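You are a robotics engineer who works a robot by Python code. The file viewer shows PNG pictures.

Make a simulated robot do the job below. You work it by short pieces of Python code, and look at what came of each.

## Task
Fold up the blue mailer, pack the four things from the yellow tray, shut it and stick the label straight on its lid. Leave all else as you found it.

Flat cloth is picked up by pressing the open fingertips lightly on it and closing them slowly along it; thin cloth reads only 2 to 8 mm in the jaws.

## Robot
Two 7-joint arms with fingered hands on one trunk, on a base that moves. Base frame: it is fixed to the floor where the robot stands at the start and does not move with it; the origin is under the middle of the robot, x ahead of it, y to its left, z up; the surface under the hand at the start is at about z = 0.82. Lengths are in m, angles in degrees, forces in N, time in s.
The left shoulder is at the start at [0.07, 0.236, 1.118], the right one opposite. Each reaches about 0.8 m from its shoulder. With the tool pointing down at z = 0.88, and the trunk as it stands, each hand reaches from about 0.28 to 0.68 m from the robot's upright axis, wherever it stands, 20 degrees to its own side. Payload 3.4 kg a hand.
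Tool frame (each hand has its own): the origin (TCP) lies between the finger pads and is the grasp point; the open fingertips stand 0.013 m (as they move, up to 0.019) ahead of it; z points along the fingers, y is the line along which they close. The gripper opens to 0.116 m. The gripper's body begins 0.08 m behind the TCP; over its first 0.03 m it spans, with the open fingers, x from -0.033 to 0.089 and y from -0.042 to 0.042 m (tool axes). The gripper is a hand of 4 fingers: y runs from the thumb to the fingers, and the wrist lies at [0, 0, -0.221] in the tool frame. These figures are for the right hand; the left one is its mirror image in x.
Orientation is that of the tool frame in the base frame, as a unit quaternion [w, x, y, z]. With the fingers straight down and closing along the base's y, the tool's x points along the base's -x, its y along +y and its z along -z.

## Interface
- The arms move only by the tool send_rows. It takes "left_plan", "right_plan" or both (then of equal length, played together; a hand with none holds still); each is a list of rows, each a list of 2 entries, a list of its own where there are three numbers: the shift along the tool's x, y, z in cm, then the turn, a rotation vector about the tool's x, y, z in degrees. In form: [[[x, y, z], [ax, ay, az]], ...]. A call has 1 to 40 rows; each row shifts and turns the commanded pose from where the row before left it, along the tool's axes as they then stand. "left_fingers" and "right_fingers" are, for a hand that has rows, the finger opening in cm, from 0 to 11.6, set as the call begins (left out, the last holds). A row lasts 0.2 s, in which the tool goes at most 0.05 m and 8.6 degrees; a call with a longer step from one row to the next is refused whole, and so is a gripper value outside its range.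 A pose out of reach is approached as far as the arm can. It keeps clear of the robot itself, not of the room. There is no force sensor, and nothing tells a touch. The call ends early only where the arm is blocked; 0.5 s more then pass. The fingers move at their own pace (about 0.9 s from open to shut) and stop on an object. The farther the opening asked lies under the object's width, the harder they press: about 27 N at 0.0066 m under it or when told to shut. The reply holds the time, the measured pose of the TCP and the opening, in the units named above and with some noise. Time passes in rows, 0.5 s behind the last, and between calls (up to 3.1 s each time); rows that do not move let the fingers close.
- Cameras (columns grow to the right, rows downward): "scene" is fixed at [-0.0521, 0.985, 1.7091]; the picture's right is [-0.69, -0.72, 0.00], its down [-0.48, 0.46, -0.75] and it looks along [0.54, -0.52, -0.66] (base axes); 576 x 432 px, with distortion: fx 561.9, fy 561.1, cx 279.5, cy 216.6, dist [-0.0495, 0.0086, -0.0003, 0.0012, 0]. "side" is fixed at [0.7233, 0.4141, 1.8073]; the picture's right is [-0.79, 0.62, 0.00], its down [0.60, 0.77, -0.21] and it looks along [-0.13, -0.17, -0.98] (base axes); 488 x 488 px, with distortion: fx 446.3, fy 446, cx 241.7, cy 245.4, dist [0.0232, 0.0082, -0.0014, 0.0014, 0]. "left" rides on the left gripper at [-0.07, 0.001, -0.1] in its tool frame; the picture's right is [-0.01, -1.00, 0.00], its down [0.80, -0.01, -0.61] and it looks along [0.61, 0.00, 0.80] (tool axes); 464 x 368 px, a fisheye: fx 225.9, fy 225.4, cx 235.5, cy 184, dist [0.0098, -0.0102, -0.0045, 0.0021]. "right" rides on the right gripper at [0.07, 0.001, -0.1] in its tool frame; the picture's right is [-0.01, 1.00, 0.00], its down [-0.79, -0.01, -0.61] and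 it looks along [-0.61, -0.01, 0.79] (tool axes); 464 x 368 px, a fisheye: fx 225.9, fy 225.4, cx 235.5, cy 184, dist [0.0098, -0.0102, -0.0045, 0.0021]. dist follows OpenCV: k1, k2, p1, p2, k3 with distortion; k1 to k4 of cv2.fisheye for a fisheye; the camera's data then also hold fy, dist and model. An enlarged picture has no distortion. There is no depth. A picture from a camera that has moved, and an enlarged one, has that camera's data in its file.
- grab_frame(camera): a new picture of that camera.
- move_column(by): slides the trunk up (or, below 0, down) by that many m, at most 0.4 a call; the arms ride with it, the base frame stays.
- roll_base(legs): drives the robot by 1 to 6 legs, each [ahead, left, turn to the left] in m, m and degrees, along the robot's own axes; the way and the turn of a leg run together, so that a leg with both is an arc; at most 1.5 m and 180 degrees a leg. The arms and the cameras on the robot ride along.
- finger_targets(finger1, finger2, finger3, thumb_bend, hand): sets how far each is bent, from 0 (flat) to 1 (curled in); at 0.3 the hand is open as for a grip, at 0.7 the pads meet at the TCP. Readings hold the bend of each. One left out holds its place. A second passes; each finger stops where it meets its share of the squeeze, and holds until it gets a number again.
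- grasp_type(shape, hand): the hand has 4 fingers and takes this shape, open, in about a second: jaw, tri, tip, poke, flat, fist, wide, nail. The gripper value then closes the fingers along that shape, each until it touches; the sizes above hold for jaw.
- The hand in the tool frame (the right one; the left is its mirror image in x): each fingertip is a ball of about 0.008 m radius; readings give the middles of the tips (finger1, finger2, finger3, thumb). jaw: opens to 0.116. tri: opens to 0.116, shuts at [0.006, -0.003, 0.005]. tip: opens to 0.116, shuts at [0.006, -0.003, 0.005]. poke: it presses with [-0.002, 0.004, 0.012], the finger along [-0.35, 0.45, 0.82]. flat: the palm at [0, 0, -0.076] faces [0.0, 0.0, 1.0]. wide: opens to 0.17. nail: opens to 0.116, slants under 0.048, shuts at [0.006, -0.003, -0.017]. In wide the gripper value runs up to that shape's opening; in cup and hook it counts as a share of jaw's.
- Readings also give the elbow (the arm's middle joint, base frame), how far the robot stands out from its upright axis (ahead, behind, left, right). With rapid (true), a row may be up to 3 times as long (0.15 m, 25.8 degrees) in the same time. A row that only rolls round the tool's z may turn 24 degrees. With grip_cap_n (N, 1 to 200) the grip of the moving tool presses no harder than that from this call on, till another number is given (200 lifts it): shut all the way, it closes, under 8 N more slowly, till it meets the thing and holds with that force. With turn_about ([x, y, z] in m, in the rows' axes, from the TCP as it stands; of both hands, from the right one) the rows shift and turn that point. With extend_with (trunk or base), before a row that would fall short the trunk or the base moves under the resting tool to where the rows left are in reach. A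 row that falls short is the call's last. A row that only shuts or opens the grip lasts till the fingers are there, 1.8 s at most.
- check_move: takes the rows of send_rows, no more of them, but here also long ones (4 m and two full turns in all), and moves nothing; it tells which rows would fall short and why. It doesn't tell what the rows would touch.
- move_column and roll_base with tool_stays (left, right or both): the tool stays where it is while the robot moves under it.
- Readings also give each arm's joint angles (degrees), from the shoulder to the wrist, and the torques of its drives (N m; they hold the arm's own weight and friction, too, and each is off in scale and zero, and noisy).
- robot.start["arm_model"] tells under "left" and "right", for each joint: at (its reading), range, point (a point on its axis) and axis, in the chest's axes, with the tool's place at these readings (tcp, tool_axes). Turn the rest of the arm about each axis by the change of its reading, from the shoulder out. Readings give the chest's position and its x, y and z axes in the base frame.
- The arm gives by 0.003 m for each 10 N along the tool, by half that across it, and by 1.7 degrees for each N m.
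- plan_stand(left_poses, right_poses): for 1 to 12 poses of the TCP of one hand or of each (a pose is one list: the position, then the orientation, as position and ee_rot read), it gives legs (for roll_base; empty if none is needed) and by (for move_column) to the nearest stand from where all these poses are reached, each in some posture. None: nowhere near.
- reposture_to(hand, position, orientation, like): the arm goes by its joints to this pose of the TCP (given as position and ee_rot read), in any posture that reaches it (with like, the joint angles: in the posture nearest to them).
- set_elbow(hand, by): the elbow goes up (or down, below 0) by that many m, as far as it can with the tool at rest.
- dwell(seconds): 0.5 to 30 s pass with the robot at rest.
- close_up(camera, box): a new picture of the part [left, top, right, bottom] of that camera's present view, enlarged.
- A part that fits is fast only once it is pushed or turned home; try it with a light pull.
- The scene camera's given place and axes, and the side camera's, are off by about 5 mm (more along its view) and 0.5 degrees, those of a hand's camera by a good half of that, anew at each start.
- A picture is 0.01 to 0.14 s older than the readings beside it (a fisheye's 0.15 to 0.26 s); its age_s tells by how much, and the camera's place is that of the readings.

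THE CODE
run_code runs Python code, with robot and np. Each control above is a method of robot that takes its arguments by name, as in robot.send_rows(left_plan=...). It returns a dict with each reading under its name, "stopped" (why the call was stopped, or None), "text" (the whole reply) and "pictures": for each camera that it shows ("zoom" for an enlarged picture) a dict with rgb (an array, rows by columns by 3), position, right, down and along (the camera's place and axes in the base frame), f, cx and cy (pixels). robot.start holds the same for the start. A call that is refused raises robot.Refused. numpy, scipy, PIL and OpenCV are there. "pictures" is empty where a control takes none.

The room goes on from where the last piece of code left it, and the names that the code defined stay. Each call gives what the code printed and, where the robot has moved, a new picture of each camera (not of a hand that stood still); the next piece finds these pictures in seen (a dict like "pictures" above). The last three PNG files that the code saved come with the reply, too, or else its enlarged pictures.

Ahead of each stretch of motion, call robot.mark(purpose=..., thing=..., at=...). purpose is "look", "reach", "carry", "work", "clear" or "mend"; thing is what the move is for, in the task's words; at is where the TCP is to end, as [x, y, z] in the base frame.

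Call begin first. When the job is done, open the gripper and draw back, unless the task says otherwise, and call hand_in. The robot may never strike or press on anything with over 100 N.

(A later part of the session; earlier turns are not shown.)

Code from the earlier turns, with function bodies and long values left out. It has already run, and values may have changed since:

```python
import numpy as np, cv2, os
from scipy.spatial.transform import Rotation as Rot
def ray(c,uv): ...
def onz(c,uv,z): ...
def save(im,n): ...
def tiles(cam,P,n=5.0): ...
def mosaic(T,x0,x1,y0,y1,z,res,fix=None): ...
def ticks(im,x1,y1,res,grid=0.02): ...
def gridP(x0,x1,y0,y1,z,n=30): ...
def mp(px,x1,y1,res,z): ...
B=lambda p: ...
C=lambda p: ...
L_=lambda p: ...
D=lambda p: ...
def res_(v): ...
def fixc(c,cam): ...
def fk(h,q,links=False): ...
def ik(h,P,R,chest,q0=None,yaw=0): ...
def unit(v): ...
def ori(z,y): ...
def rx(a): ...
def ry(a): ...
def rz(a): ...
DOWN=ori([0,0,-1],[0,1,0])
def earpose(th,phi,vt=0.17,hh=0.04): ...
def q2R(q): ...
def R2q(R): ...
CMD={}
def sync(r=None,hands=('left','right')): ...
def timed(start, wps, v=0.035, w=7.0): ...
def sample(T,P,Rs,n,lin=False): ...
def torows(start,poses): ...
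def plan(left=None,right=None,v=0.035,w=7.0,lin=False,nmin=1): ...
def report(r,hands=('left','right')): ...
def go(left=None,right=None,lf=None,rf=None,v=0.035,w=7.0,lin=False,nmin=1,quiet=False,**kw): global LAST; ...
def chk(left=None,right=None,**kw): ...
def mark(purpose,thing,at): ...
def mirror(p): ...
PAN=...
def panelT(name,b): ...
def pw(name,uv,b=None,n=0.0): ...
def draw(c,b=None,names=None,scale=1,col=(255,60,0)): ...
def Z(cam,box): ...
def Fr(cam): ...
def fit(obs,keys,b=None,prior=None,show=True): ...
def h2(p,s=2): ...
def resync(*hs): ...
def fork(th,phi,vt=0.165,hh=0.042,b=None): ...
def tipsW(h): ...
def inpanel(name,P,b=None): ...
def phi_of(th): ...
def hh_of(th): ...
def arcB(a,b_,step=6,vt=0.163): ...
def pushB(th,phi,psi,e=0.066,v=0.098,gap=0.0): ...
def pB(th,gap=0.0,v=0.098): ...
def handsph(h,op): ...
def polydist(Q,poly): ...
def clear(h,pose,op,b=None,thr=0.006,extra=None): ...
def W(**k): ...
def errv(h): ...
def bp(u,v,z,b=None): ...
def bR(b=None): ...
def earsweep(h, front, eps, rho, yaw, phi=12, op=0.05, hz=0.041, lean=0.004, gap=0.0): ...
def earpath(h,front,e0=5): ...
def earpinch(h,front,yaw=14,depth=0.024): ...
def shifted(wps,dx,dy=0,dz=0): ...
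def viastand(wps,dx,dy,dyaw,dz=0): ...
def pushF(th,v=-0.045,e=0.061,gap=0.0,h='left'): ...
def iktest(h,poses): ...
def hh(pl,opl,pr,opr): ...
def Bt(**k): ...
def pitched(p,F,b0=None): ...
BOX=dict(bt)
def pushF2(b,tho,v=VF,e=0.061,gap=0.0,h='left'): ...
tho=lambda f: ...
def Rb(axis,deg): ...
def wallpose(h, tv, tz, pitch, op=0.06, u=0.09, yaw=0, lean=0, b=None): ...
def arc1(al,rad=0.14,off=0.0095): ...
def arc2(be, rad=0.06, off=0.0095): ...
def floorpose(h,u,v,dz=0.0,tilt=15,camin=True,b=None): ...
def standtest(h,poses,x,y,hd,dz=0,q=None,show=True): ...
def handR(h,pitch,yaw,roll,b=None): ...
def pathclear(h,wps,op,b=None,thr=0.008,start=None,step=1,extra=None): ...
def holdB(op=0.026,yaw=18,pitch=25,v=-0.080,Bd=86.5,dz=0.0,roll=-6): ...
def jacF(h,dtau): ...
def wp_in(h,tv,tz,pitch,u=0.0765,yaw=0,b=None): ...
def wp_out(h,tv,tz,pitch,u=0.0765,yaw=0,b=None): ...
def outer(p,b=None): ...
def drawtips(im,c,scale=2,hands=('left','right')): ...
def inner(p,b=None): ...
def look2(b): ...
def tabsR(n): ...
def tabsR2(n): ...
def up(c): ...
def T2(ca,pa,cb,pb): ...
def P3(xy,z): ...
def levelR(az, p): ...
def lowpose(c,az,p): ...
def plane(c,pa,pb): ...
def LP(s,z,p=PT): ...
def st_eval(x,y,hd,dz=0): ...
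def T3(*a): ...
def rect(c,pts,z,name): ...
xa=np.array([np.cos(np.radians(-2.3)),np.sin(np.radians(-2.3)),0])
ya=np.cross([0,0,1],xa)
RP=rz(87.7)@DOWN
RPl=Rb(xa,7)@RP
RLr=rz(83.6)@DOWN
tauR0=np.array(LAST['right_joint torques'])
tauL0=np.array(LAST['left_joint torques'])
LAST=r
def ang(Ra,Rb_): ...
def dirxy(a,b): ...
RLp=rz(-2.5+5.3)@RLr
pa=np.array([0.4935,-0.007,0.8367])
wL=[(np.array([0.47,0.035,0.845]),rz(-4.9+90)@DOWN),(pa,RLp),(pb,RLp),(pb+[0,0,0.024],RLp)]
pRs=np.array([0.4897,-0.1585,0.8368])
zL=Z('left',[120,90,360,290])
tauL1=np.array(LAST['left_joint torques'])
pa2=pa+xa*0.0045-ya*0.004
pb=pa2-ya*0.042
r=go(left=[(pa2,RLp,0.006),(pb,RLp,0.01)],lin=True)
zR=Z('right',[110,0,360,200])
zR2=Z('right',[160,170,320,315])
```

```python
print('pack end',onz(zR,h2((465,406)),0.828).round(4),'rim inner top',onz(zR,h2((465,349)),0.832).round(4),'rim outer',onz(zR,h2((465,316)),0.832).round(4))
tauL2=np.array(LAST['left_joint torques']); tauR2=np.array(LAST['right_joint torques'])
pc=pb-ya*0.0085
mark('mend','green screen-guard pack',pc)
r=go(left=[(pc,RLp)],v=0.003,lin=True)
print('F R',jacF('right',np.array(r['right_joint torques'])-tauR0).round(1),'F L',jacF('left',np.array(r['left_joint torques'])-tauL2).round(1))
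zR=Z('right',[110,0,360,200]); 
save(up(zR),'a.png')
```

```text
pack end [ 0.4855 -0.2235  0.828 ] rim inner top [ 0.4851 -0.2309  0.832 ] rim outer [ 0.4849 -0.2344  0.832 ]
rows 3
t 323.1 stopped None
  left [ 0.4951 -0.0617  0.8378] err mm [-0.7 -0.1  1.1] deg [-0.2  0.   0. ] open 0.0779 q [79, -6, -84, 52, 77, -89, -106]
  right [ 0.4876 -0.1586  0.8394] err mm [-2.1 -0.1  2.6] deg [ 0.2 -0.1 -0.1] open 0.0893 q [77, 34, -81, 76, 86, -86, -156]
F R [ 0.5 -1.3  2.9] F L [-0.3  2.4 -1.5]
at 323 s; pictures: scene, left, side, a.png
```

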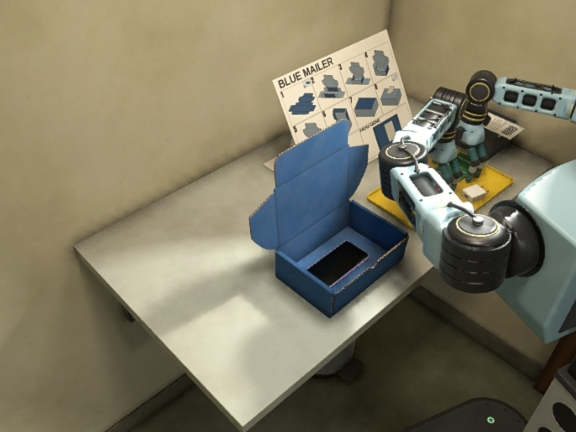

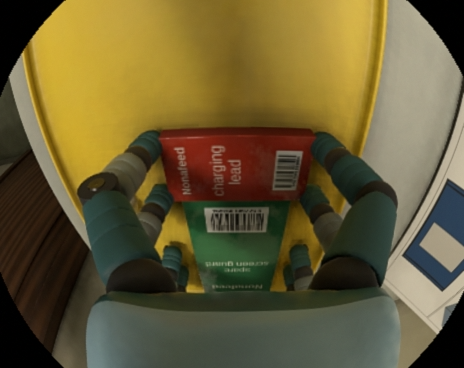

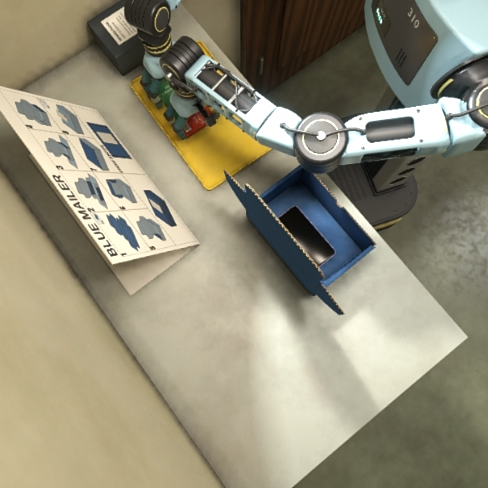

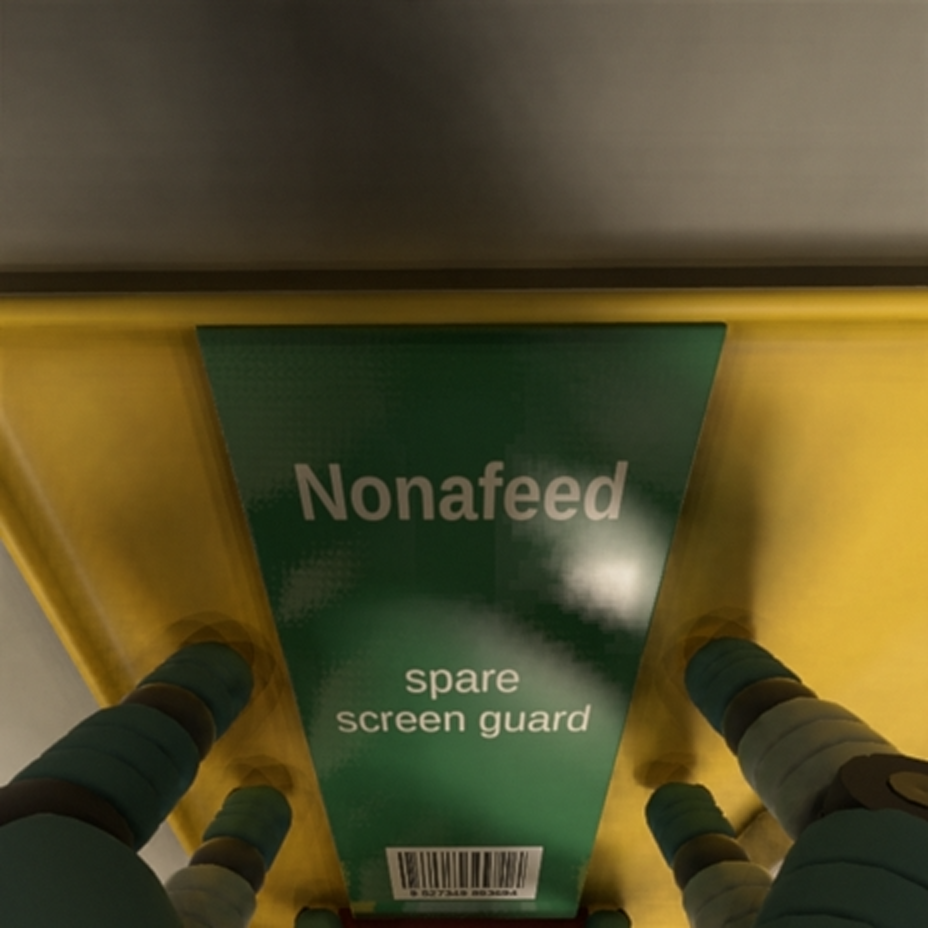

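```python
cp0=pc-ya*0.0216+np.array([0,0,-0.012])
def liftpose(dz,adv,lean):
    Q=Rb(xa,-lean); return (cp0+np.array([0,0,dz])-ya*adv+Q@(pc-cp0),Q@RLp)
wL=[liftpose(0.004,0.0008,0.5),liftpose(0.009,0.0016,1.5),liftpose(0.015,0.0027,2.8),liftpose(0.0215,0.004,4)]
print(wL[-1][1][:,2])
mark('mend','green screen-guard pack',wL[-1][0])
r=go(left=wL,v=0.004,lin=True)
print('F R',jacF('right',np.array(r['right_joint torques'])-tauR0).round(1),'F L',jacF('left',np.array(r['left_joint torques'])-tauL2).round(1))
zR=Z('right',[110,40,360,300]); zS=Z('scene',[400,130,520,220])
save(up(zR),'a.png'); save(up(zS),'b.png')
```

```text
[-0.0028 -0.0697 -0.9976]
rows 6
t 324.8 stopped None
  left [ 0.4972 -0.0642  0.8578] err mm [1.5 0.6 1.1] deg [-0.1 -0.3  0.1] open 0.0779 q [81, -3, -84, 58, 79, -87, -104]
  right [ 0.4876 -0.1586  0.8395] err mm [-2.1 -0.1  2.7] deg [ 0.2  0.1 -0.1] open 0.0881 q [77, 34, -81, 76, 86, -86, -156]
F R [-0.5 -1.3  3.6] F L [-0.  -0.1 -2.6]
at 325 s; pictures: scene, left, side, a.png, b.png
```

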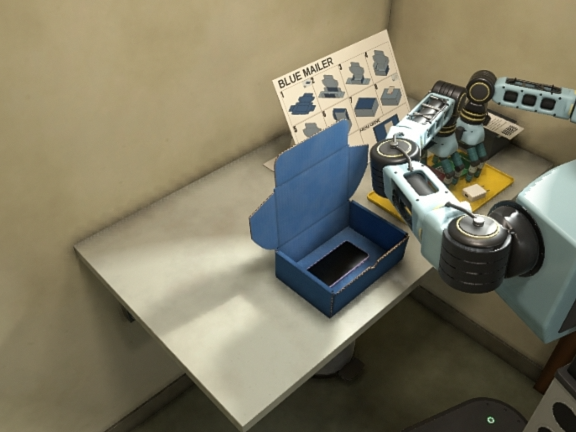

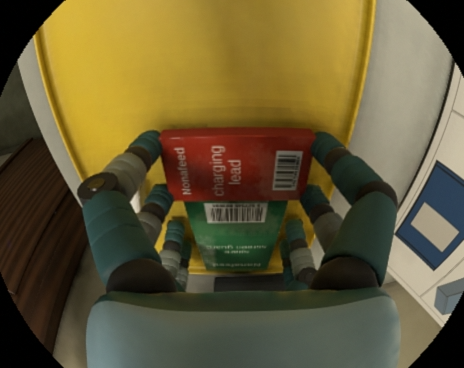

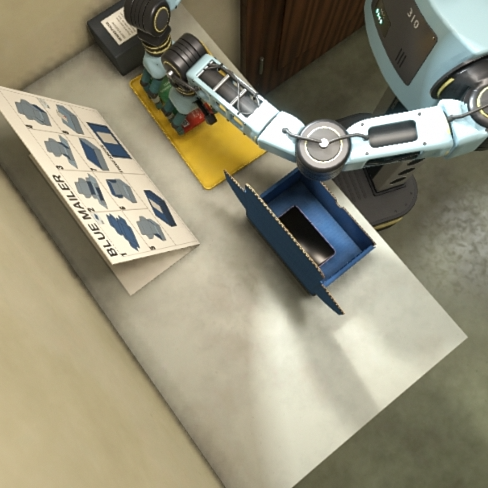

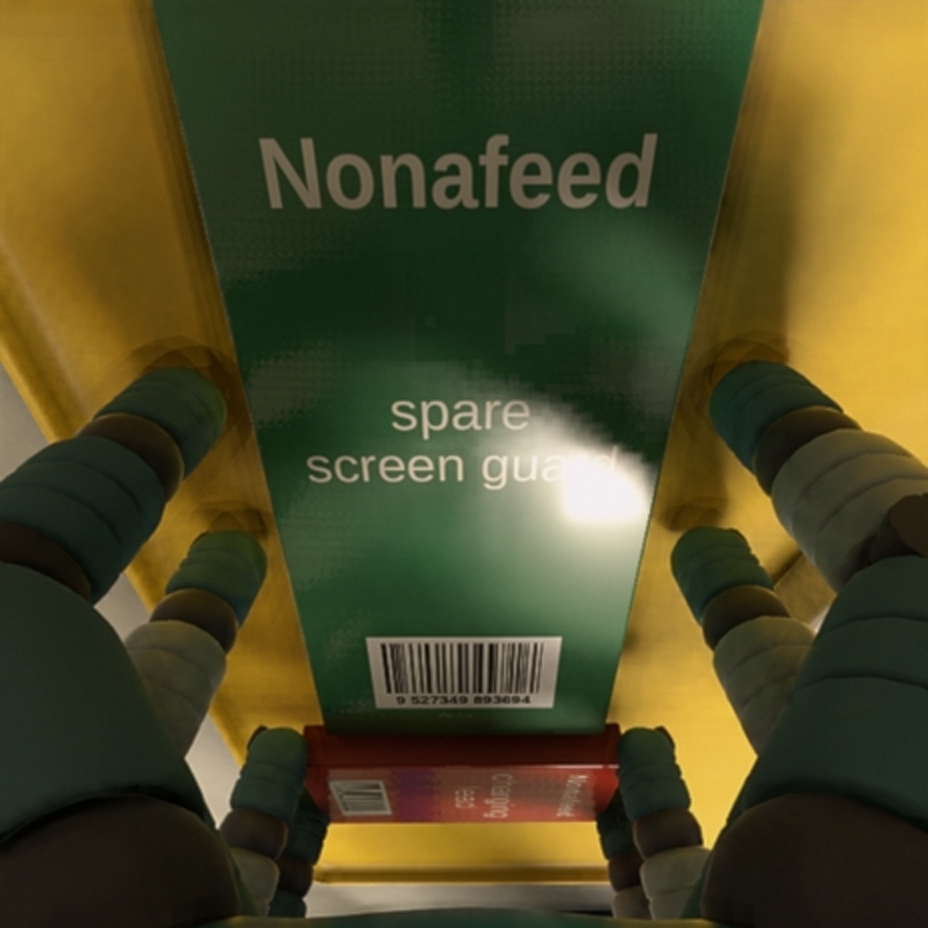

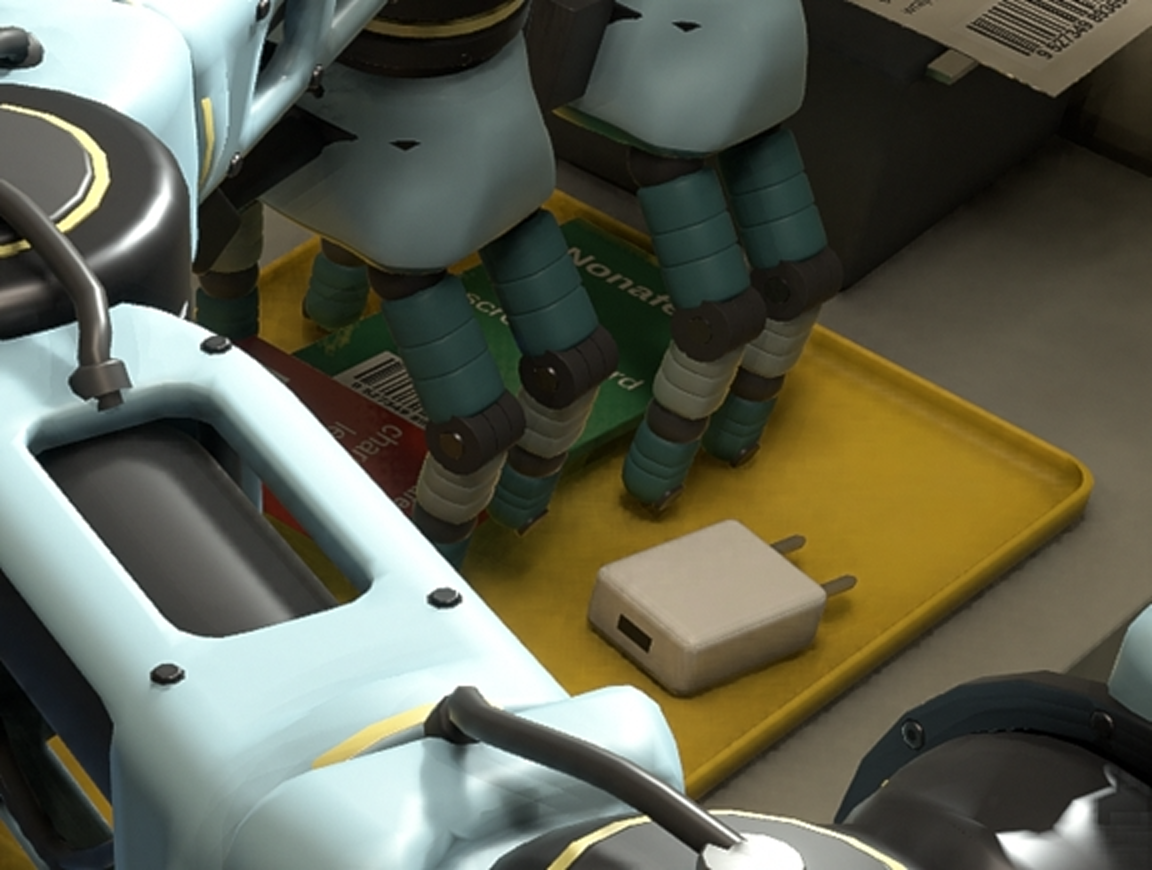

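```python
def bywidth(c,pa_,pb_,w):
    da=ray(c,h2(pa_))[0]; db=ray(c,h2(pb_))[0]; o=c['position']
    a=da/-da[2]; b=db/-db[2]; s=w/np.linalg.norm(a-b); return o+s*(a+b)/2
for a,b in [((153,2),(763,0)),((245,410),(677,408)),((287,575),(641,573)),((326,733),(605,731))]:
    print(bywidth(zR,a,b,0.0728).round(4))
print(tipsW('right').round(4))
```

```text
[ 0.4857 -0.2343  0.8321]
[ 0.4881 -0.1824  0.8403]
[ 0.4895 -0.1453  0.8445]
[ 0.4918 -0.0901  0.8506]
[[ 0.4348 -0.1744  0.832 ]
 [ 0.4366 -0.1372  0.8368]
 [ 0.5403 -0.1416  0.8377]
 [ 0.5389 -0.1776  0.8323]]
at 325 s; pictures: none, as the robot has not moved
```

```python
mark('mend','green screen-guard pack',pRs)
r=go(right=[(pRs+[0.001,0,0.0008],RPl)],rf=5.5,nmin=4,grip_cap_n=12)
print(r['right_opening'],r['right_fingertips'],r['left_opening'])
zR=Z('right',[110,40,360,300]); zS=Z('scene',[400,130,520,220])
save(up(zR),'a.png'); save(up(zS),'b.png')
```

```text
rows 4
t 325.7 stopped None
  left [ 0.497  -0.0642  0.8578] err mm [1.3 0.6 1.1] deg [ 0.2 -0.3  0.1] open 0.078 q [81, -3, -84, 58, 80, -87, -104]
  right [ 0.4879 -0.158   0.8399] err mm [-2.8  0.5  2.3] deg [-0.  -0.   0.2] open 0.0675 q [77, 34, -81, 76, 86, -86, -156]
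0.0675 [[0.0193, 0.0446, 0.0056], [-0.0196, 0.0429, 0.0051], [-0.0189, -0.0417, 0.0047], [0.0193, -0.0407, 0.0035]] 0.078
at 326 s; pictures: scene, right, side, a.png, b.png
```

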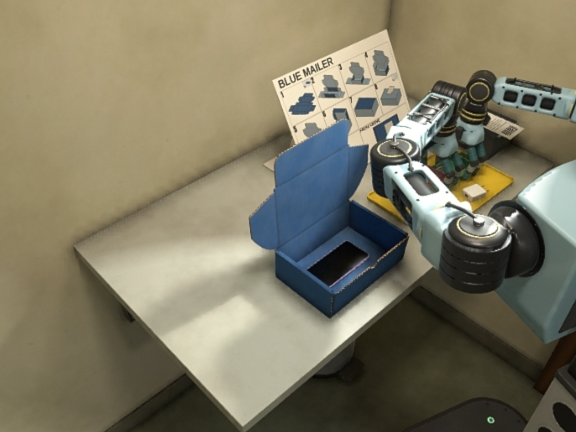

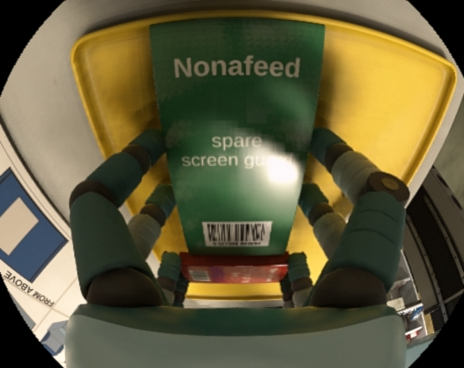

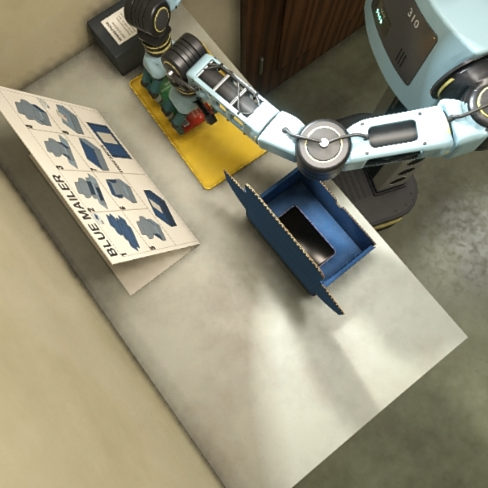

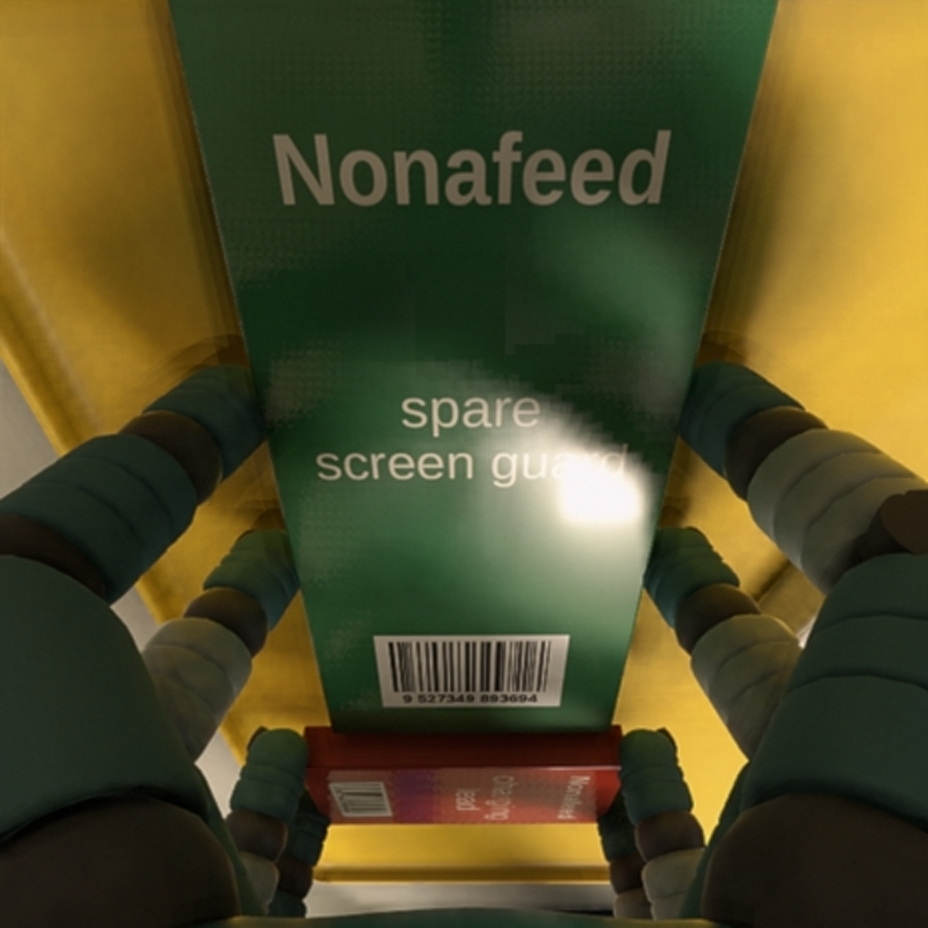

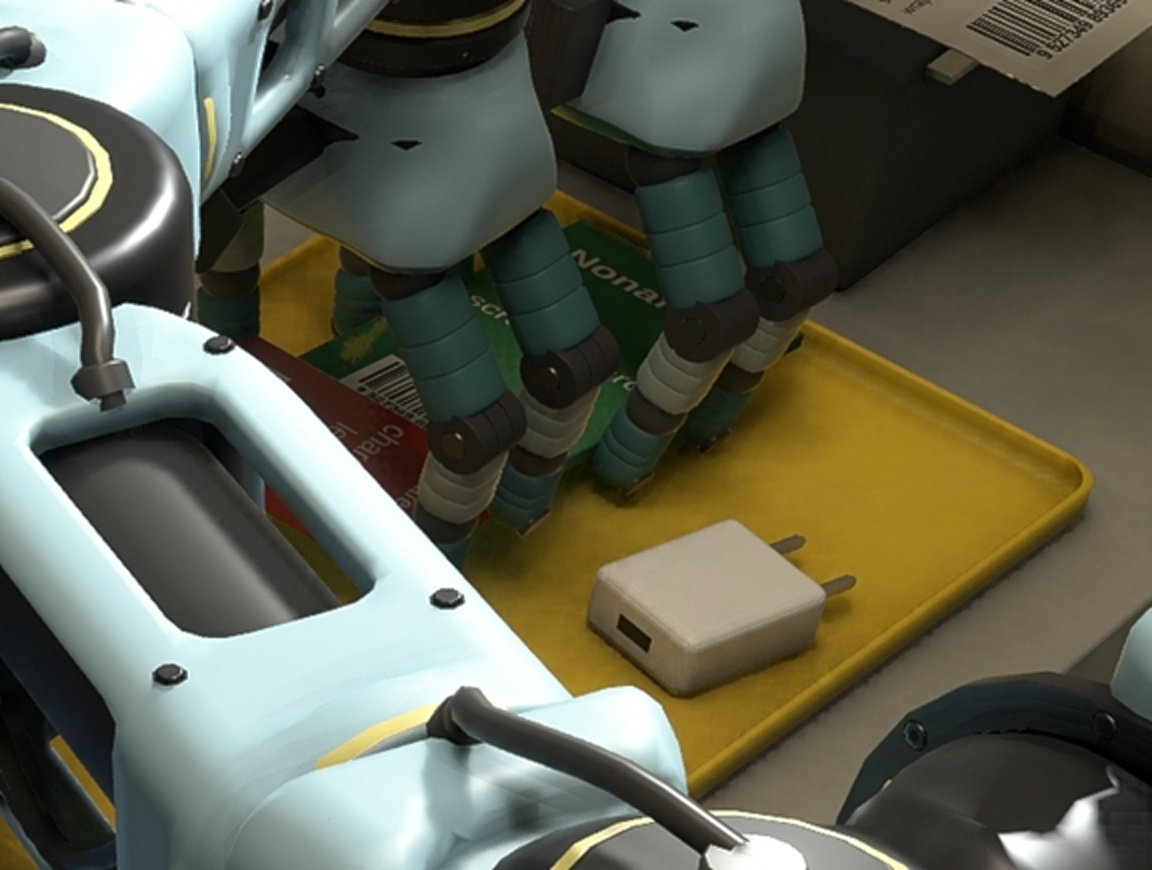

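```python
pl,Rl=CMD['left']; pr,Rr=CMD['right']
wL=[(pl+ya*0.02+[0,0,0.003],Rl,0.01),(np.array([0.48,0.03,0.90]),rz(88)@DOWN,0.03)]
wR=[(pr+[0,0,0.001]+ya*0.0005,Rr,0.0006),(pr+[0,0,0.012]+ya*0.006,Rr,0.008),(np.array([0.48,-0.125,0.885]),Rb(xa,4)@RP,0.02)]
mark('carry','green screen-guard pack and red lead box',wR[-1][0])
r=go(left=wL,right=wR)
print(r['right_opening'],r['right_fingertips'],r['left_opening'])
zR=Z('right',[110,0,360,300]); 
save(up(zR),'a.png')
```

```text
rows 6
t 327.5 stopped None
  left [0.4785 0.0302 0.9012] err mm [-1.5  0.2  1.2] deg [-0.2 -0.1  0.2] open 0.078 q [83, 17, -80, 87, 82, -97, -93]
  right [ 0.4791 -0.1259  0.886 ] err mm [-0.9 -0.9  1. ] deg [0.1 0.1 0. ] open 0.0675 q [83, 33, -81, 83, 87, -92, -147]
0.0675 [[0.0191, 0.0424, 0.0048], [-0.0196, 0.0429, 0.0051], [-0.0189, -0.0417, 0.0047], [0.0193, -0.0407, 0.0035]] 0.078
at 328 s; pictures: scene, right, left, side, a.png
```

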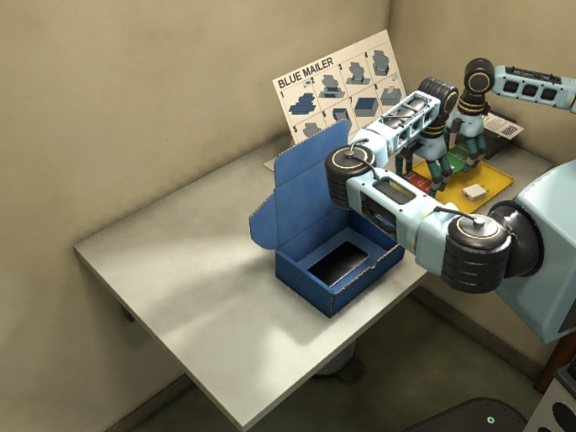

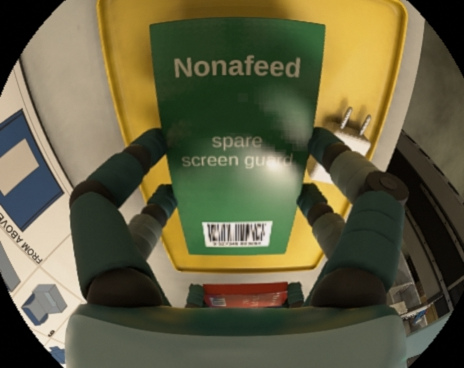

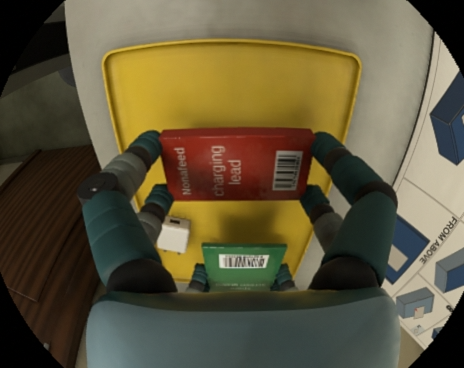

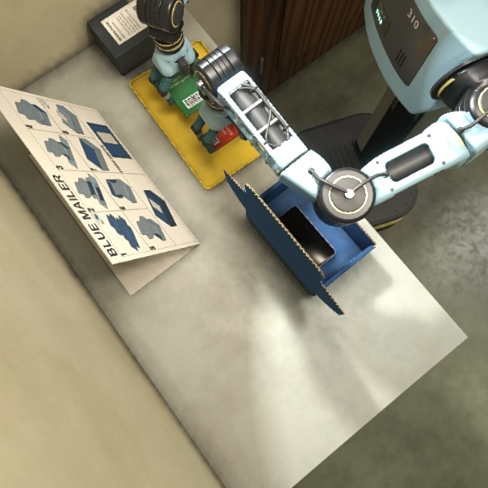

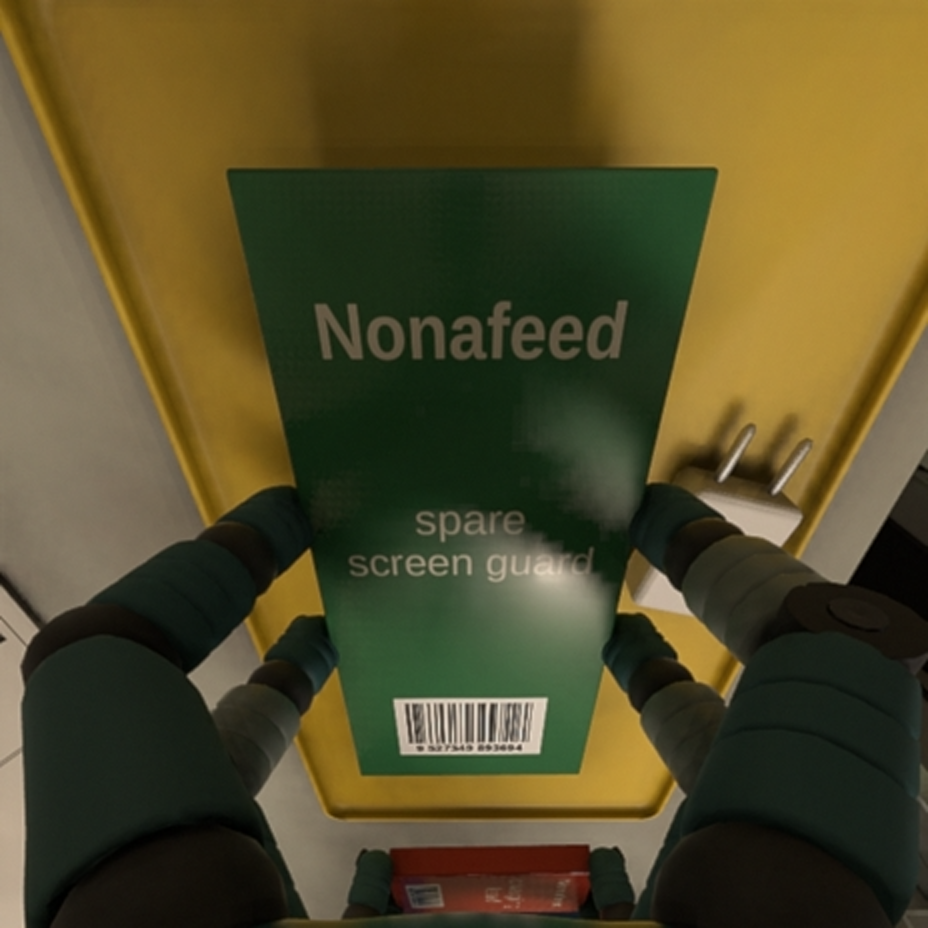

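```python
print(BOX)
for k,v in PAN.items(): print(k,v[0],v[1],np.round(np.array(v[2]),4).tolist())
cRp=zR
def intool(h,P): 
    p,R=np.array(LAST[h+'_position']),q2R(LAST[h+'_ee_rot']); return (np.asarray(P)-p)@R
e1=bywidth(zR,(227,172),(717,172),0.0728); e2=bywidth(zR,(361,774),(579,773),0.0728)
print(intool('right',e1).round(4),intool('right',e2).round(4))
```

```text
{'F': 84.5, 'B': 85, 'lid': 1.5, 'T': 0.0, 'FEL': 90, 'BEL': 90, 'OL': 90, 'SL': 90, 'IL': 90, 'DL': 0, 'FER': 90, 'BER': 90, 'OR': 90, 'SR': 90, 'IR': 90, 'DR': 3, 'x': np.float64(0.38561755654941526), 'y': np.float64(0.31317758768951043), 'yaw': np.float64(0.9168274855569906), 'z': np.float64(0.8215), 'pitch': 0, 'roll': 0}
base None None [[0.0, -0.1182], [0.153, -0.1182], [0.153, 0.1182], [0.0, 0.1182]]
F base ((0, 0), (0, 1)) [[0.0, -0.1152], [0.0, 0.1152], [-0.075, 0.1152], [-0.075, 0.01], [-0.065, 0.0], [-0.075, -0.01], [-0.075, -0.1152]]
B base ((0.153, 0), (0, -1)) [[0.153, -0.1152], [0.153, 0.1152], [0.228, 0.1152], [0.228, -0.1152]]
lid B ((0.228, 0), (0, -1)) [[0.228, -0.1075], [0.228, 0.1075], [0.377, 0.1075], [0.377, -0.1075]]
T lid ((0.377, 0), (0, -1)) [[0.377, -0.102], [0.377, 0.102], [0.426, 0.102], [0.44, 0.096], [0.446, 0.082], [0.446, -0.082], [0.44, -0.096], [0.426, -0.102]]
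FEL F ((0, 0.1152), (1, 0)) [[-0.003, 0.1152], [-0.003, 0.1832], [-0.007, 0.187], [-0.057, 0.187], [-0.07, 0.162], [-0.073, 0.1152]]
BEL B ((0, 0.1152), (1, 0)) [[0.156, 0.1152], [0.156, 0.1832], [0.16, 0.187], [0.21, 0.187], [0.223, 0.162], [0.226, 0.1152]]
OL base ((0, 0.1182), (1, 0)) [[-0.001, 0.1182], [-0.001, 0.1932], [0.154, 0.1932], [0.154, 0.1182]]
SL OL ((0, 0.1932), (1, 0)) [[0.003, 0.1932], [0.003, 0.1996], [0.15, 0.1996], [0.15, 0.1932]]
IL SL ((0, 0.1996), (1, 0)) [[0.003, 0.1996], [0.006, 0.2724], [0.022, 0.2724], [0.024, 0.2754], [0.05, 0.2754], [0.052, 0.2724], [0.103, 0.2724], [0.105, 0.2754], [0.131, 0.2754], [0.133, 0.2724], [0.147, 0.2724], [0.15, 0.1996]]
DL lid ((0, 0.1075), (1, 0)) [[0.231, 0.1075], [0.233, 0.119], [0.239, 0.13], [0.252, 0.144], [0.27, 0.158], [0.294, 0.1725], [0.347, 0.1725], [0.37, 0.1075]]
FER F ((0, -0.1152), (-1, 0)) [[-0.003, -0.1152], [-0.003, -0.1832], [-0.007, -0.187], [-0.057, -0.187], [-0.07, -0.162], [-0.073, -0.1152]]
BER B ((0, -0.1152), (-1, 0)) [[0.156, -0.1152], [0.156, -0.1832], [0.16, -0.187], [0.21, -0.187], [0.223, -0.162], [0.226, -0.1152]]
OR base ((0, -0.1182), (-1, 0)) [[-0.001, -0.1182], [-0.001, -0.1932], [0.154, -0.1932], [0.154, -0.1182]]
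SR OR ((0, -0.1932), (-1, 0)) [[0.003, -0.1932], [0.003, -0.1996], [0.15, -0.1996], [0.15, -0.1932]]
IR SR ((0, -0.1996), (-1, 0)) [[0.003, -0.1996], [0.006, -0.2724], [0.022, -0.2724], [0.024, -0.2754], [0.05, -0.2754], [0.052, -0.2724], [0.103, -0.2724], [0.105, -0.2754], [0.131, -0.2754], [0.133, -0.2724], [0.147, -0.2724], [0.15, -0.1996]]
DR lid ((0, -0.1075), (-1, 0)) [[0.231, -0.1075], [0.233, -0.119], [0.239, -0.13], [0.252, -0.144], [0.27, -0.158], [0.294, -0.1725], [0.347, -0.1725], [0.37, -0.1075]]
[ 0.0782  0.0014 -0.0024] [-0.0711  0.0004 -0.0028]
at 328 s; pictures: none, as the robot has not moved
```

```python
def dustpose(h,b,s0=0.105,d0=0.04,tilt=35,camlid=True,back=0.0):
    k='DL' if h=='left' else 'DR'; sv=1 if h=='left' else -1
    Rp,t=panelT(k,b); sh=Rp@np.array([1,0,0.]); dh=Rp@np.array([0,sv,0.]); a=np.radians(tilt)
    z=-(np.cos(a)*sh+np.sin(a)*dh); cam=(np.sin(a)*sh-np.cos(a)*dh)*(1 if camlid else -1)
    x=cam*(-1 if h=='left' else 1); y=np.cross(z,x)
    p=pw(k,(0.228+s0,sv*(0.1075+d0)),b)-z*(0.005+back)
    return p,np.stack([x,y,z],1)
def LW(e,T=0,D=0,Bk=87,b=None):
    bb=dict(b or BOX); bb.update(B=Bk,lid=180-e-Bk,T=T,DL=D,DR=D); return bb
for s0,d0,tilt in [(0.105,0.04,35),(0.10,0.04,30),(0.105,0.038,28),(0.105,0.042,32),(0.10,0.042,38)]:
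    print(s0,d0,tilt)
    for e,T,D in[(93.5,0,0),(93.5,0,45),(93.5,0,92),(45,0,92),(45,55,90),(42,55,90)]:
        b=LW(e,T,D); c=[x for x in clear('left',dustpose('left',b,s0,d0,tilt),0.003,b,0.012) if not x.startswith('DL')]
        print('   ',(e,T,D),c)
```

```text
0.105 0.04 35
    (93.5, 0, 0) []
    (93.5, 0, 45) []
    (93.5, 0, 92) []
    (45, 0, 92) []
    (45, 55, 90) ['T/thprox 4']
    (42, 55, 90) ['T/thprox 4']
0.1 0.04 30
    (93.5, 0, 0) []
    (93.5, 0, 45) []
    (93.5, 0, 92) []
    (45, 0, 92) []
    (45, 55, 90) ['T/thprox 0']
    (42, 55, 90) ['T/thprox 0', 'OL/f2tip 10', 'SL/f2tip 9', 'IL/f2tip 10']
0.105 0.038 28
    (93.5, 0, 0) []
    (93.5, 0, 45) []
    (93.5, 0, 92) ['lid/thtip 12']
    (45, 0, 92) ['lid/thtip 12']
    (45, 55, 90) ['T/thprox -5']
    (42, 55, 90) ['T/thprox -5']
0.105 0.042 32
    (93.5, 0, 0) []
    (93.5, 0, 45) []
    (93.5, 0, 92) []
    (45, 0, 92) []
    (45, 55, 90) ['T/thprox 1']
    (42, 55, 90) ['T/thprox 1', 'OL/f2tip 11', 'SL/f2tip 11', 'IL/f2tip 12']
0.1 0.042 38
    (93.5, 0, 0) []
    (93.5, 0, 45) []
    (93.5, 0, 92) []
    (45, 0, 92) []
    (45, 55, 90) []
    (42, 55, 90) ['F/f3prox 9', 'FEL/f2mid 10', 'OL/f2tip 8', 'SL/f2tip 8', 'IL/f2tip 8']
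at 328 s; pictures: none, as the robot has not moved
```

```python
S0,D0,TL=0.102,0.041,37
def seqB(h): return [dustpose(h,LW(e,0,D,Bk),S0,D0,TL) for e,D,Bk in[(93.5,0,85),(93.5,30,85),(93.5,60,85),(93.5,92,85),(70,92,87),(45,92,87)]]
for st in [(-0.04,0.313,0,0),(-0.04,0.313,0,0.08),(0.0,0.313,0,0.05),(-0.08,0.313,0,0.05)]:
    print(st)
    for h,q in(('left',[88,24,-78,101,90,-102,-90]),('right',[88,40,-90,81,73,-99,100])):
        standtest(h,seqB(h),*st,q=q)
```

```text
(-0.04, 0.313, 0, 0)
[0.549 0.467 1.002] [ 87.  35. -71.  58. 114. -90.  28.] 0.0 elbow [0.27 0.68 1.12] wrist [0.56 0.6  1.18]
[0.527 0.461 1.003] [ 86.  51. -73.  92. 102. -71.  71.] 0.0 elbow [0.22 0.74 1.11] wrist [0.47 0.58 1.18]
[0.511 0.445 1.004] [ 88.  51. -75. 109.  78. -72. 120.] 0.0 elbow [0.22 0.74 1.12] wrist [0.41 0.51 1.19]
[0.506 0.421 1.005] [ 88.  37. -76. 109.  61. -93. 161.] 0.0 elbow [0.27 0.69 1.12] wrist [0.38 0.41 1.19]
[0.463 0.42  0.981] [  55.   38.  -62.  134.   15. -100.  162.] 0.0 elbow [0.23 0.7  1.  ] wrist [0.28 0.41 1.1 ]
[0.435 0.42  0.94 ] [ 15.  36. -58. 136. -43. -78. 160.] 0.0 elbow [0.11 0.69 0.9 ] wrist [0.22 0.41 0.97]
[0.554 0.164 1.002] [ 88.  32. -71.  54. 114. -91.  25.] 0.0 elbow [ 0.28 -0.05  1.12] wrist [0.57 0.03 1.18]
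[0.532 0.17  1.003] [ 85.  49. -72.  89. 102. -72.  69.] 0.0 elbow [ 0.23 -0.11  1.11] wrist [0.48 0.05 1.18]
[0.516 0.186 1.004] [ 89.  50. -76. 107.  79. -71. 118.] 0.0 elbow [ 0.23 -0.12  1.12] wrist [0.41 0.12 1.19]
[0.509 0.209 1.005] [ 88.  35. -76. 108.  61. -92. 159.] 0.0 elbow [ 0.27 -0.06  1.12] wrist [0.39 0.21 1.19]
[0.467 0.208 0.981] [ 50.  35. -57. 133.  12. -99. 156.] 0.0 elbow [ 0.22 -0.06  0.98] wrist [0.28 0.21 1.1 ]
[0.438 0.208 0.94 ] [ 16.  36. -58. 135. -42. -76. 160.] 0.0 elbow [ 0.11 -0.07  0.9 ] wrist [0.22 0.21 0.97]
(-0.04, 0.313, 0, 0.08)
[0.549 0.467 1.002] [ 76.  35. -68.  60. 108. -85.  24.] 0.0 elbow [0.27 0.68 1.15] wrist [0.56 0.6  1.18]
[0.527 0.461 1.003] [ 71.  51. -68.  93.  94. -66.  69.] 0.0 elbow [0.22 0.74 1.15] wrist [0.47 0.58 1.18]
[0.511 0.445 1.004] [ 68.  51. -67. 111.  65. -69. 119.] 0.0 elbow [0.22 0.74 1.14] wrist [0.41 0.51 1.19]
[0.506 0.421 1.005] [  56.   30.  -55.  110.   35. -100.  150.] 0.0 elbow [0.25 0.66 1.08] wrist [0.38 0.41 1.19]
[0.463 0.42  0.981] [ 26.  30. -50. 130.  -8. -90. 149.] 0.0 elbow [0.16 0.67 0.99] wrist [0.28 0.41 1.1 ]
[0.435 0.42  0.94 ] [ -9.  23. -43. 124. -61. -54. 161.] 0.0 elbow [0.01 0.64 0.94] wrist [0.22 0.41 0.97]
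[0.554 0.164 1.002] [ 77.  32. -68.  55. 108. -86.  21.] 0.0 elbow [ 0.27 -0.05  1.15] wrist [0.57 0.03 1.18]
[0.532 0.17  1.003] [ 70.  48. -66.  91.  93. -68.  67.] 0.0 elbow [ 0.23 -0.11  1.14] wrist [0.48 0.05 1.18]
[0.516 0.186 1.004] [ 68.  49. -66. 109.  66. -70. 117.] 0.0 elbow [ 0.22 -0.11  1.14] wrist [0.41 0.12 1.19]
[0.509 0.209 1.005] [ 58.  29. -56. 109.  36. -98. 149.] 0.0 elbow [ 0.25 -0.04  1.08] wrist [0.39 0.21 1.19]
[0.467 0.208 0.981] [ 26.  30. -50. 129.  -7. -88. 147.] 0.0 elbow [ 0.16 -0.04  0.98] wrist [0.28 0.21 1.1 ]
[0.438 0.208 0.94 ] [ -6.  26. -45. 124. -59. -55. 162.] 0.0 elbow [ 0.03 -0.02  0.94] wrist [0.22 0.21 0.97]
(0.0, 0.313, 0, 0.05)
[0.549 0.467 1.002] [ 77.  45. -68.  76. 112. -83.  32.] 0.0 elbow [0.28 0.72 1.13] wrist [0.56 0.6  1.18]
[0.527 0.461 1.003] [ 74.  58. -68. 104.  96. -67.  75.] 0.0 elbow [0.24 0.76 1.13] wrist [0.47 0.58 1.18]
[0.511 0.445 1.004] [ 74.  56. -69. 120.  69. -72. 125.] 0.0 elbow [0.24 0.76 1.13] wrist [0.41 0.51 1.19]
[0.506 0.421 1.005] [  70.   37.  -65.  120.   48. -100.  162.] 0.0 elbow [0.29 0.69 1.1 ] wrist [0.38 0.41 1.19]
[0.463 0.42  0.981] [  36.   37.  -59.  139.   -2. -100.  158.] 0.0 elbow [0.22 0.69 0.99] wrist [0.28 0.41 1.1 ]
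[0.435 0.42  0.94 ] [ -5.  32. -53. 134. -60. -68. 163.] 0.0 elbow [0.07 0.68 0.93] wrist [0.22 0.41 0.97]
[0.554 0.164 1.002] [ 78.  42. -69.  73. 112. -84.  30.] 0.0 elbow [ 0.29 -0.09  1.13] wrist [0.57 0.03 1.18]
[0.532 0.17  1.003] [ 76.  56. -70. 102.  97. -67.  73.] 0.0 elbow [ 0.24 -0.14  1.14] wrist [0.48 0.05 1.18]
[0.516 0.186 1.004] [ 75.  55. -70. 119.  70. -71. 123.] 0.0 elbow [ 0.25 -0.13  1.13] wrist [0.41 0.12 1.19]
[0.509 0.209 1.005] [ 71.  36. -66. 119.  48. -99. 161.] 0.0 elbow [ 0.3  -0.07  1.1 ] wrist [0.39 0.21 1.19]
[0.467 0.208 0.981] [ 36.  36. -59. 139.  -1. -98. 156.] 0.0 elbow [ 0.22 -0.07  0.99] wrist [0.28 0.21 1.1 ]
[0.438 0.208 0.94 ] [ -4.  33. -54. 134. -58. -66. 163.] 0.0 elbow [ 0.07 -0.06  0.93] wrist [0.22 0.21 0.97]
(-0.08, 0.313, 0, 0.05)
[0.549 0.467 1.002] [ 84.  22. -66.  34. 106. -92.  15.] 0.0 elbow [0.25 0.62 1.15] wrist [0.56 0.6  1.18]
[0.527 0.461 1.003] [ 76.  43. -67.  80.  96. -71.  64.] 0.0 elbow [0.2  0.72 1.13] wrist [0.47 0.58 1.18]
[0.511 0.445 1.004] [ 77.  46. -70. 100.  71. -69. 114.] 0.0 elbow [0.2  0.73 1.13] wrist [0.41 0.51 1.19]
[0.506 0.421 1.005] [ 70.  30. -63. 100.  45. -94. 150.] 0.0 elbow [0.23 0.66 1.1 ] wrist [0.38 0.41 1.19]
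[0.463 0.42  0.981] [ 43.  34. -57. 124.   5. -90. 155.] 0.0 elbow [0.17 0.68 1.01] wrist [0.28 0.41 1.1 ]
[0.435 0.42  0.94 ] [ 10.  30. -52. 123. -47. -65. 164.] 0.0 elbow [0.05 0.67 0.93] wrist [0.22 0.41 0.97]
[0.554 0.164 1.002] [ 86.  15. -63.  22. 102. -95.   9.] 0.0 elbow [0.26 0.03 1.16] wrist [0.57 0.03 1.18]
[0.532 0.17  1.003] [ 76.  41. -66.  77.  96. -72.  62.] 0.0 elbow [ 0.21 -0.08  1.13] wrist [0.48 0.05 1.18]
[0.516 0.186 1.004] [ 78.  44. -71.  98.  72. -69. 112.] 0.0 elbow [ 0.2  -0.1   1.13] wrist [0.41 0.12 1.19]
[0.509 0.209 1.005] [ 71.  29. -64.  99.  46. -93. 149.] 0.0 elbow [ 0.23 -0.04  1.1 ] wrist [0.39 0.21 1.19]
[0.467 0.208 0.981] [ 44.  34. -57. 123.   6. -88. 154.] 0.0 elbow [ 0.17 -0.06  1.01] wrist [0.28 0.21 1.1 ]
[0.438 0.208 0.94 ] [ 10.  30. -51. 122. -46. -62. 162.] 0.0 elbow [ 0.05 -0.04  0.93] wrist [0.22 0.21 0.97]
at 328 s; pictures: none, as the robot has not moved
```

```python
bx,by,bh=LAST['robot x, y, heading']
def rf2w(p,st): return np.array([st[0],st[1],0])+rz(st[2])@np.array(p)
tgt=(-0.05,0.313,0.5); dth=tgt[2]-bh
d=rz(-bh)@np.array([tgt[0]-bx,tgt[1]-by,0]); leg=rz(-dth/2)@d/np.sinc(np.radians(dth/2)/np.pi); print(leg,dth)
pR=rf2w((0.485,-0.008,0.955),(bx,by,bh)); pL=rf2w((0.375,0.20,0.965),(bx,by,bh)); Rc_=rz(90.9-dth)@DOWN
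wR=[(np.array([0.478,-0.07,0.935]),rz(80)@DOWN),(pR,Rc_)]; wL=[(np.array([0.455,0.11,0.95]),rz(82)@DOWN),(pL,Rc_)]
pathclear('left',wL,0.08,thr=0.025); pathclear('right',wR,0.07,thr=0.025)
iktest('left',wL); iktest('right',wR)
mark('carry','green screen-guard pack and red lead box',pR)
r=go(left=wL,right=wR,v=0.03)
print(r['left_elbow'],r['right_elbow'],r['left_opening'],r['right_opening'])
```

```text
[-0.099   0.1233  0.    ] 20.3
[0.455 0.11  0.95 ] [104.  34. -96. 107. 102. -88. -96.] 0.0 elbow [0.44 0.41 1.17] wrist [0.46 0.11 1.17]
[0.447 0.237 0.965] [ 108.   61.  -96.  126.  103.  -93. -115.] 0.0 elbow [0.39 0.53 1.16] wrist [0.45 0.24 1.19]
[ 0.478 -0.07   0.935] [ 100.   24.  -96.   84.   99.  -89. -131.] 0.0 elbow [ 0.23 -0.24  1.16] wrist [ 0.48 -0.07  1.16]
[0.48  0.004 0.955] [ 103.   13.  -96.   80.  103.  -89. -114.] 0.0 elbow [ 0.25 -0.2   1.17] wrist [0.48 0.   1.18]
rows 8
t 330.7 stopped None
  left [0.4462 0.2399 0.9657] err mm [-0.9  3.2  0.7] deg [-0.2  0.1  0.3] open 0.078 q [84, 60, -70, 127, 96, -104, -113]
  right [0.478  0.0035 0.9568] err mm [-2.1 -0.3  1.8] deg [0.1 0.1 0. ] open 0.0675 q [90, 14, -79, 82, 88, -101, -113]
[0.3964, 0.5344, 1.1145] [0.2537, -0.1999, 1.1242] 0.078 0.0675
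at 331 s; pictures: scene, right, left, side
```

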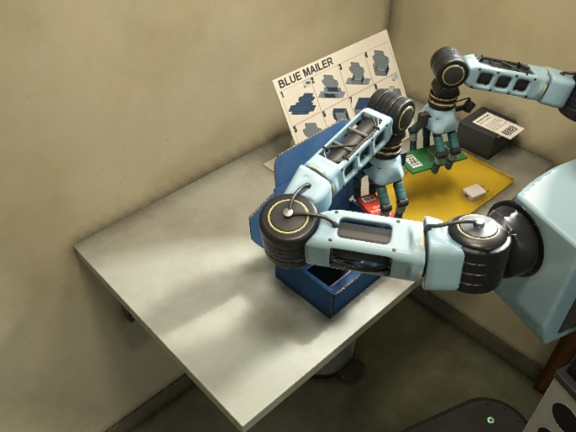

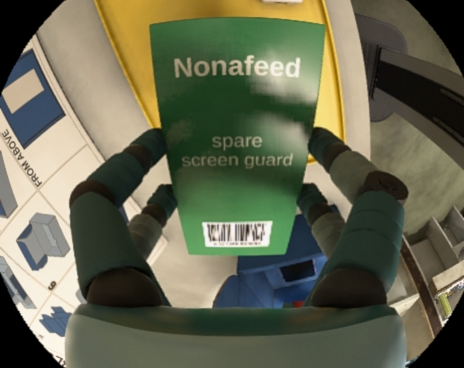

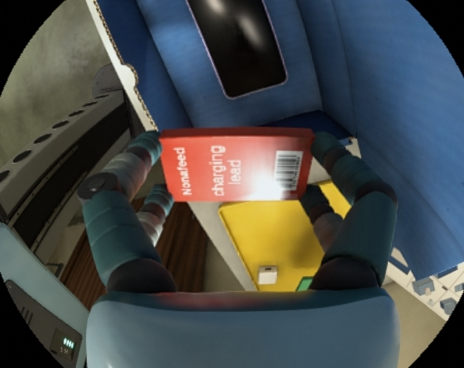

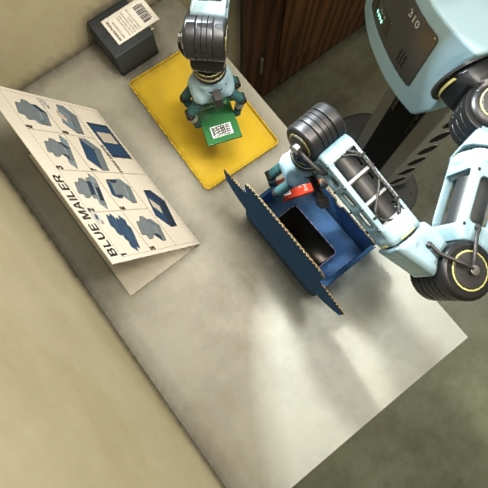

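```python
mark('carry','green screen-guard pack',[0.435,0.309,0.956])
r=robot.roll_base(legs=[[float(leg[0]),float(leg[1]),float(dth)]]); LAST=r; sync(r)
report(r); print(r['robot x, y, heading'],r['chest position'])
cS=Z('side',[200,140,400,340]); cC=Z('scene',[230,110,450,330]); cR=Fr('right')
save(draw(cS,BOX,['F','B','lid','T','DL','DR','SL','SR'],2),'a.png'); save(draw(cC,BOX,['F','B','lid','T','DL','DR','SL','SR'],2),'b.png'); save(draw(cR,BOX,['F','B','lid','SL','SR','base'],2),'c.png')
```

```text
t 332.8 stopped None
  left [0.3235 0.5188 0.9635] err mm [0. 0. 0.] deg [0. 0. 0.] open 0.0779 q [84, 60, -70, 127, 96, -104, -113]
  right [0.4334 0.3079 0.9572] err mm [0. 0. 0.] deg [0. 0. 0.] open 0.0675 q [90, 14, -79, 82, 88, -101, -113]
[-0.0521, 0.3153, 0.5] [-0.0471, 0.3155, 1.1183]
at 333 s; pictures: scene, right, left, side, a.png, b.png, c.png
```

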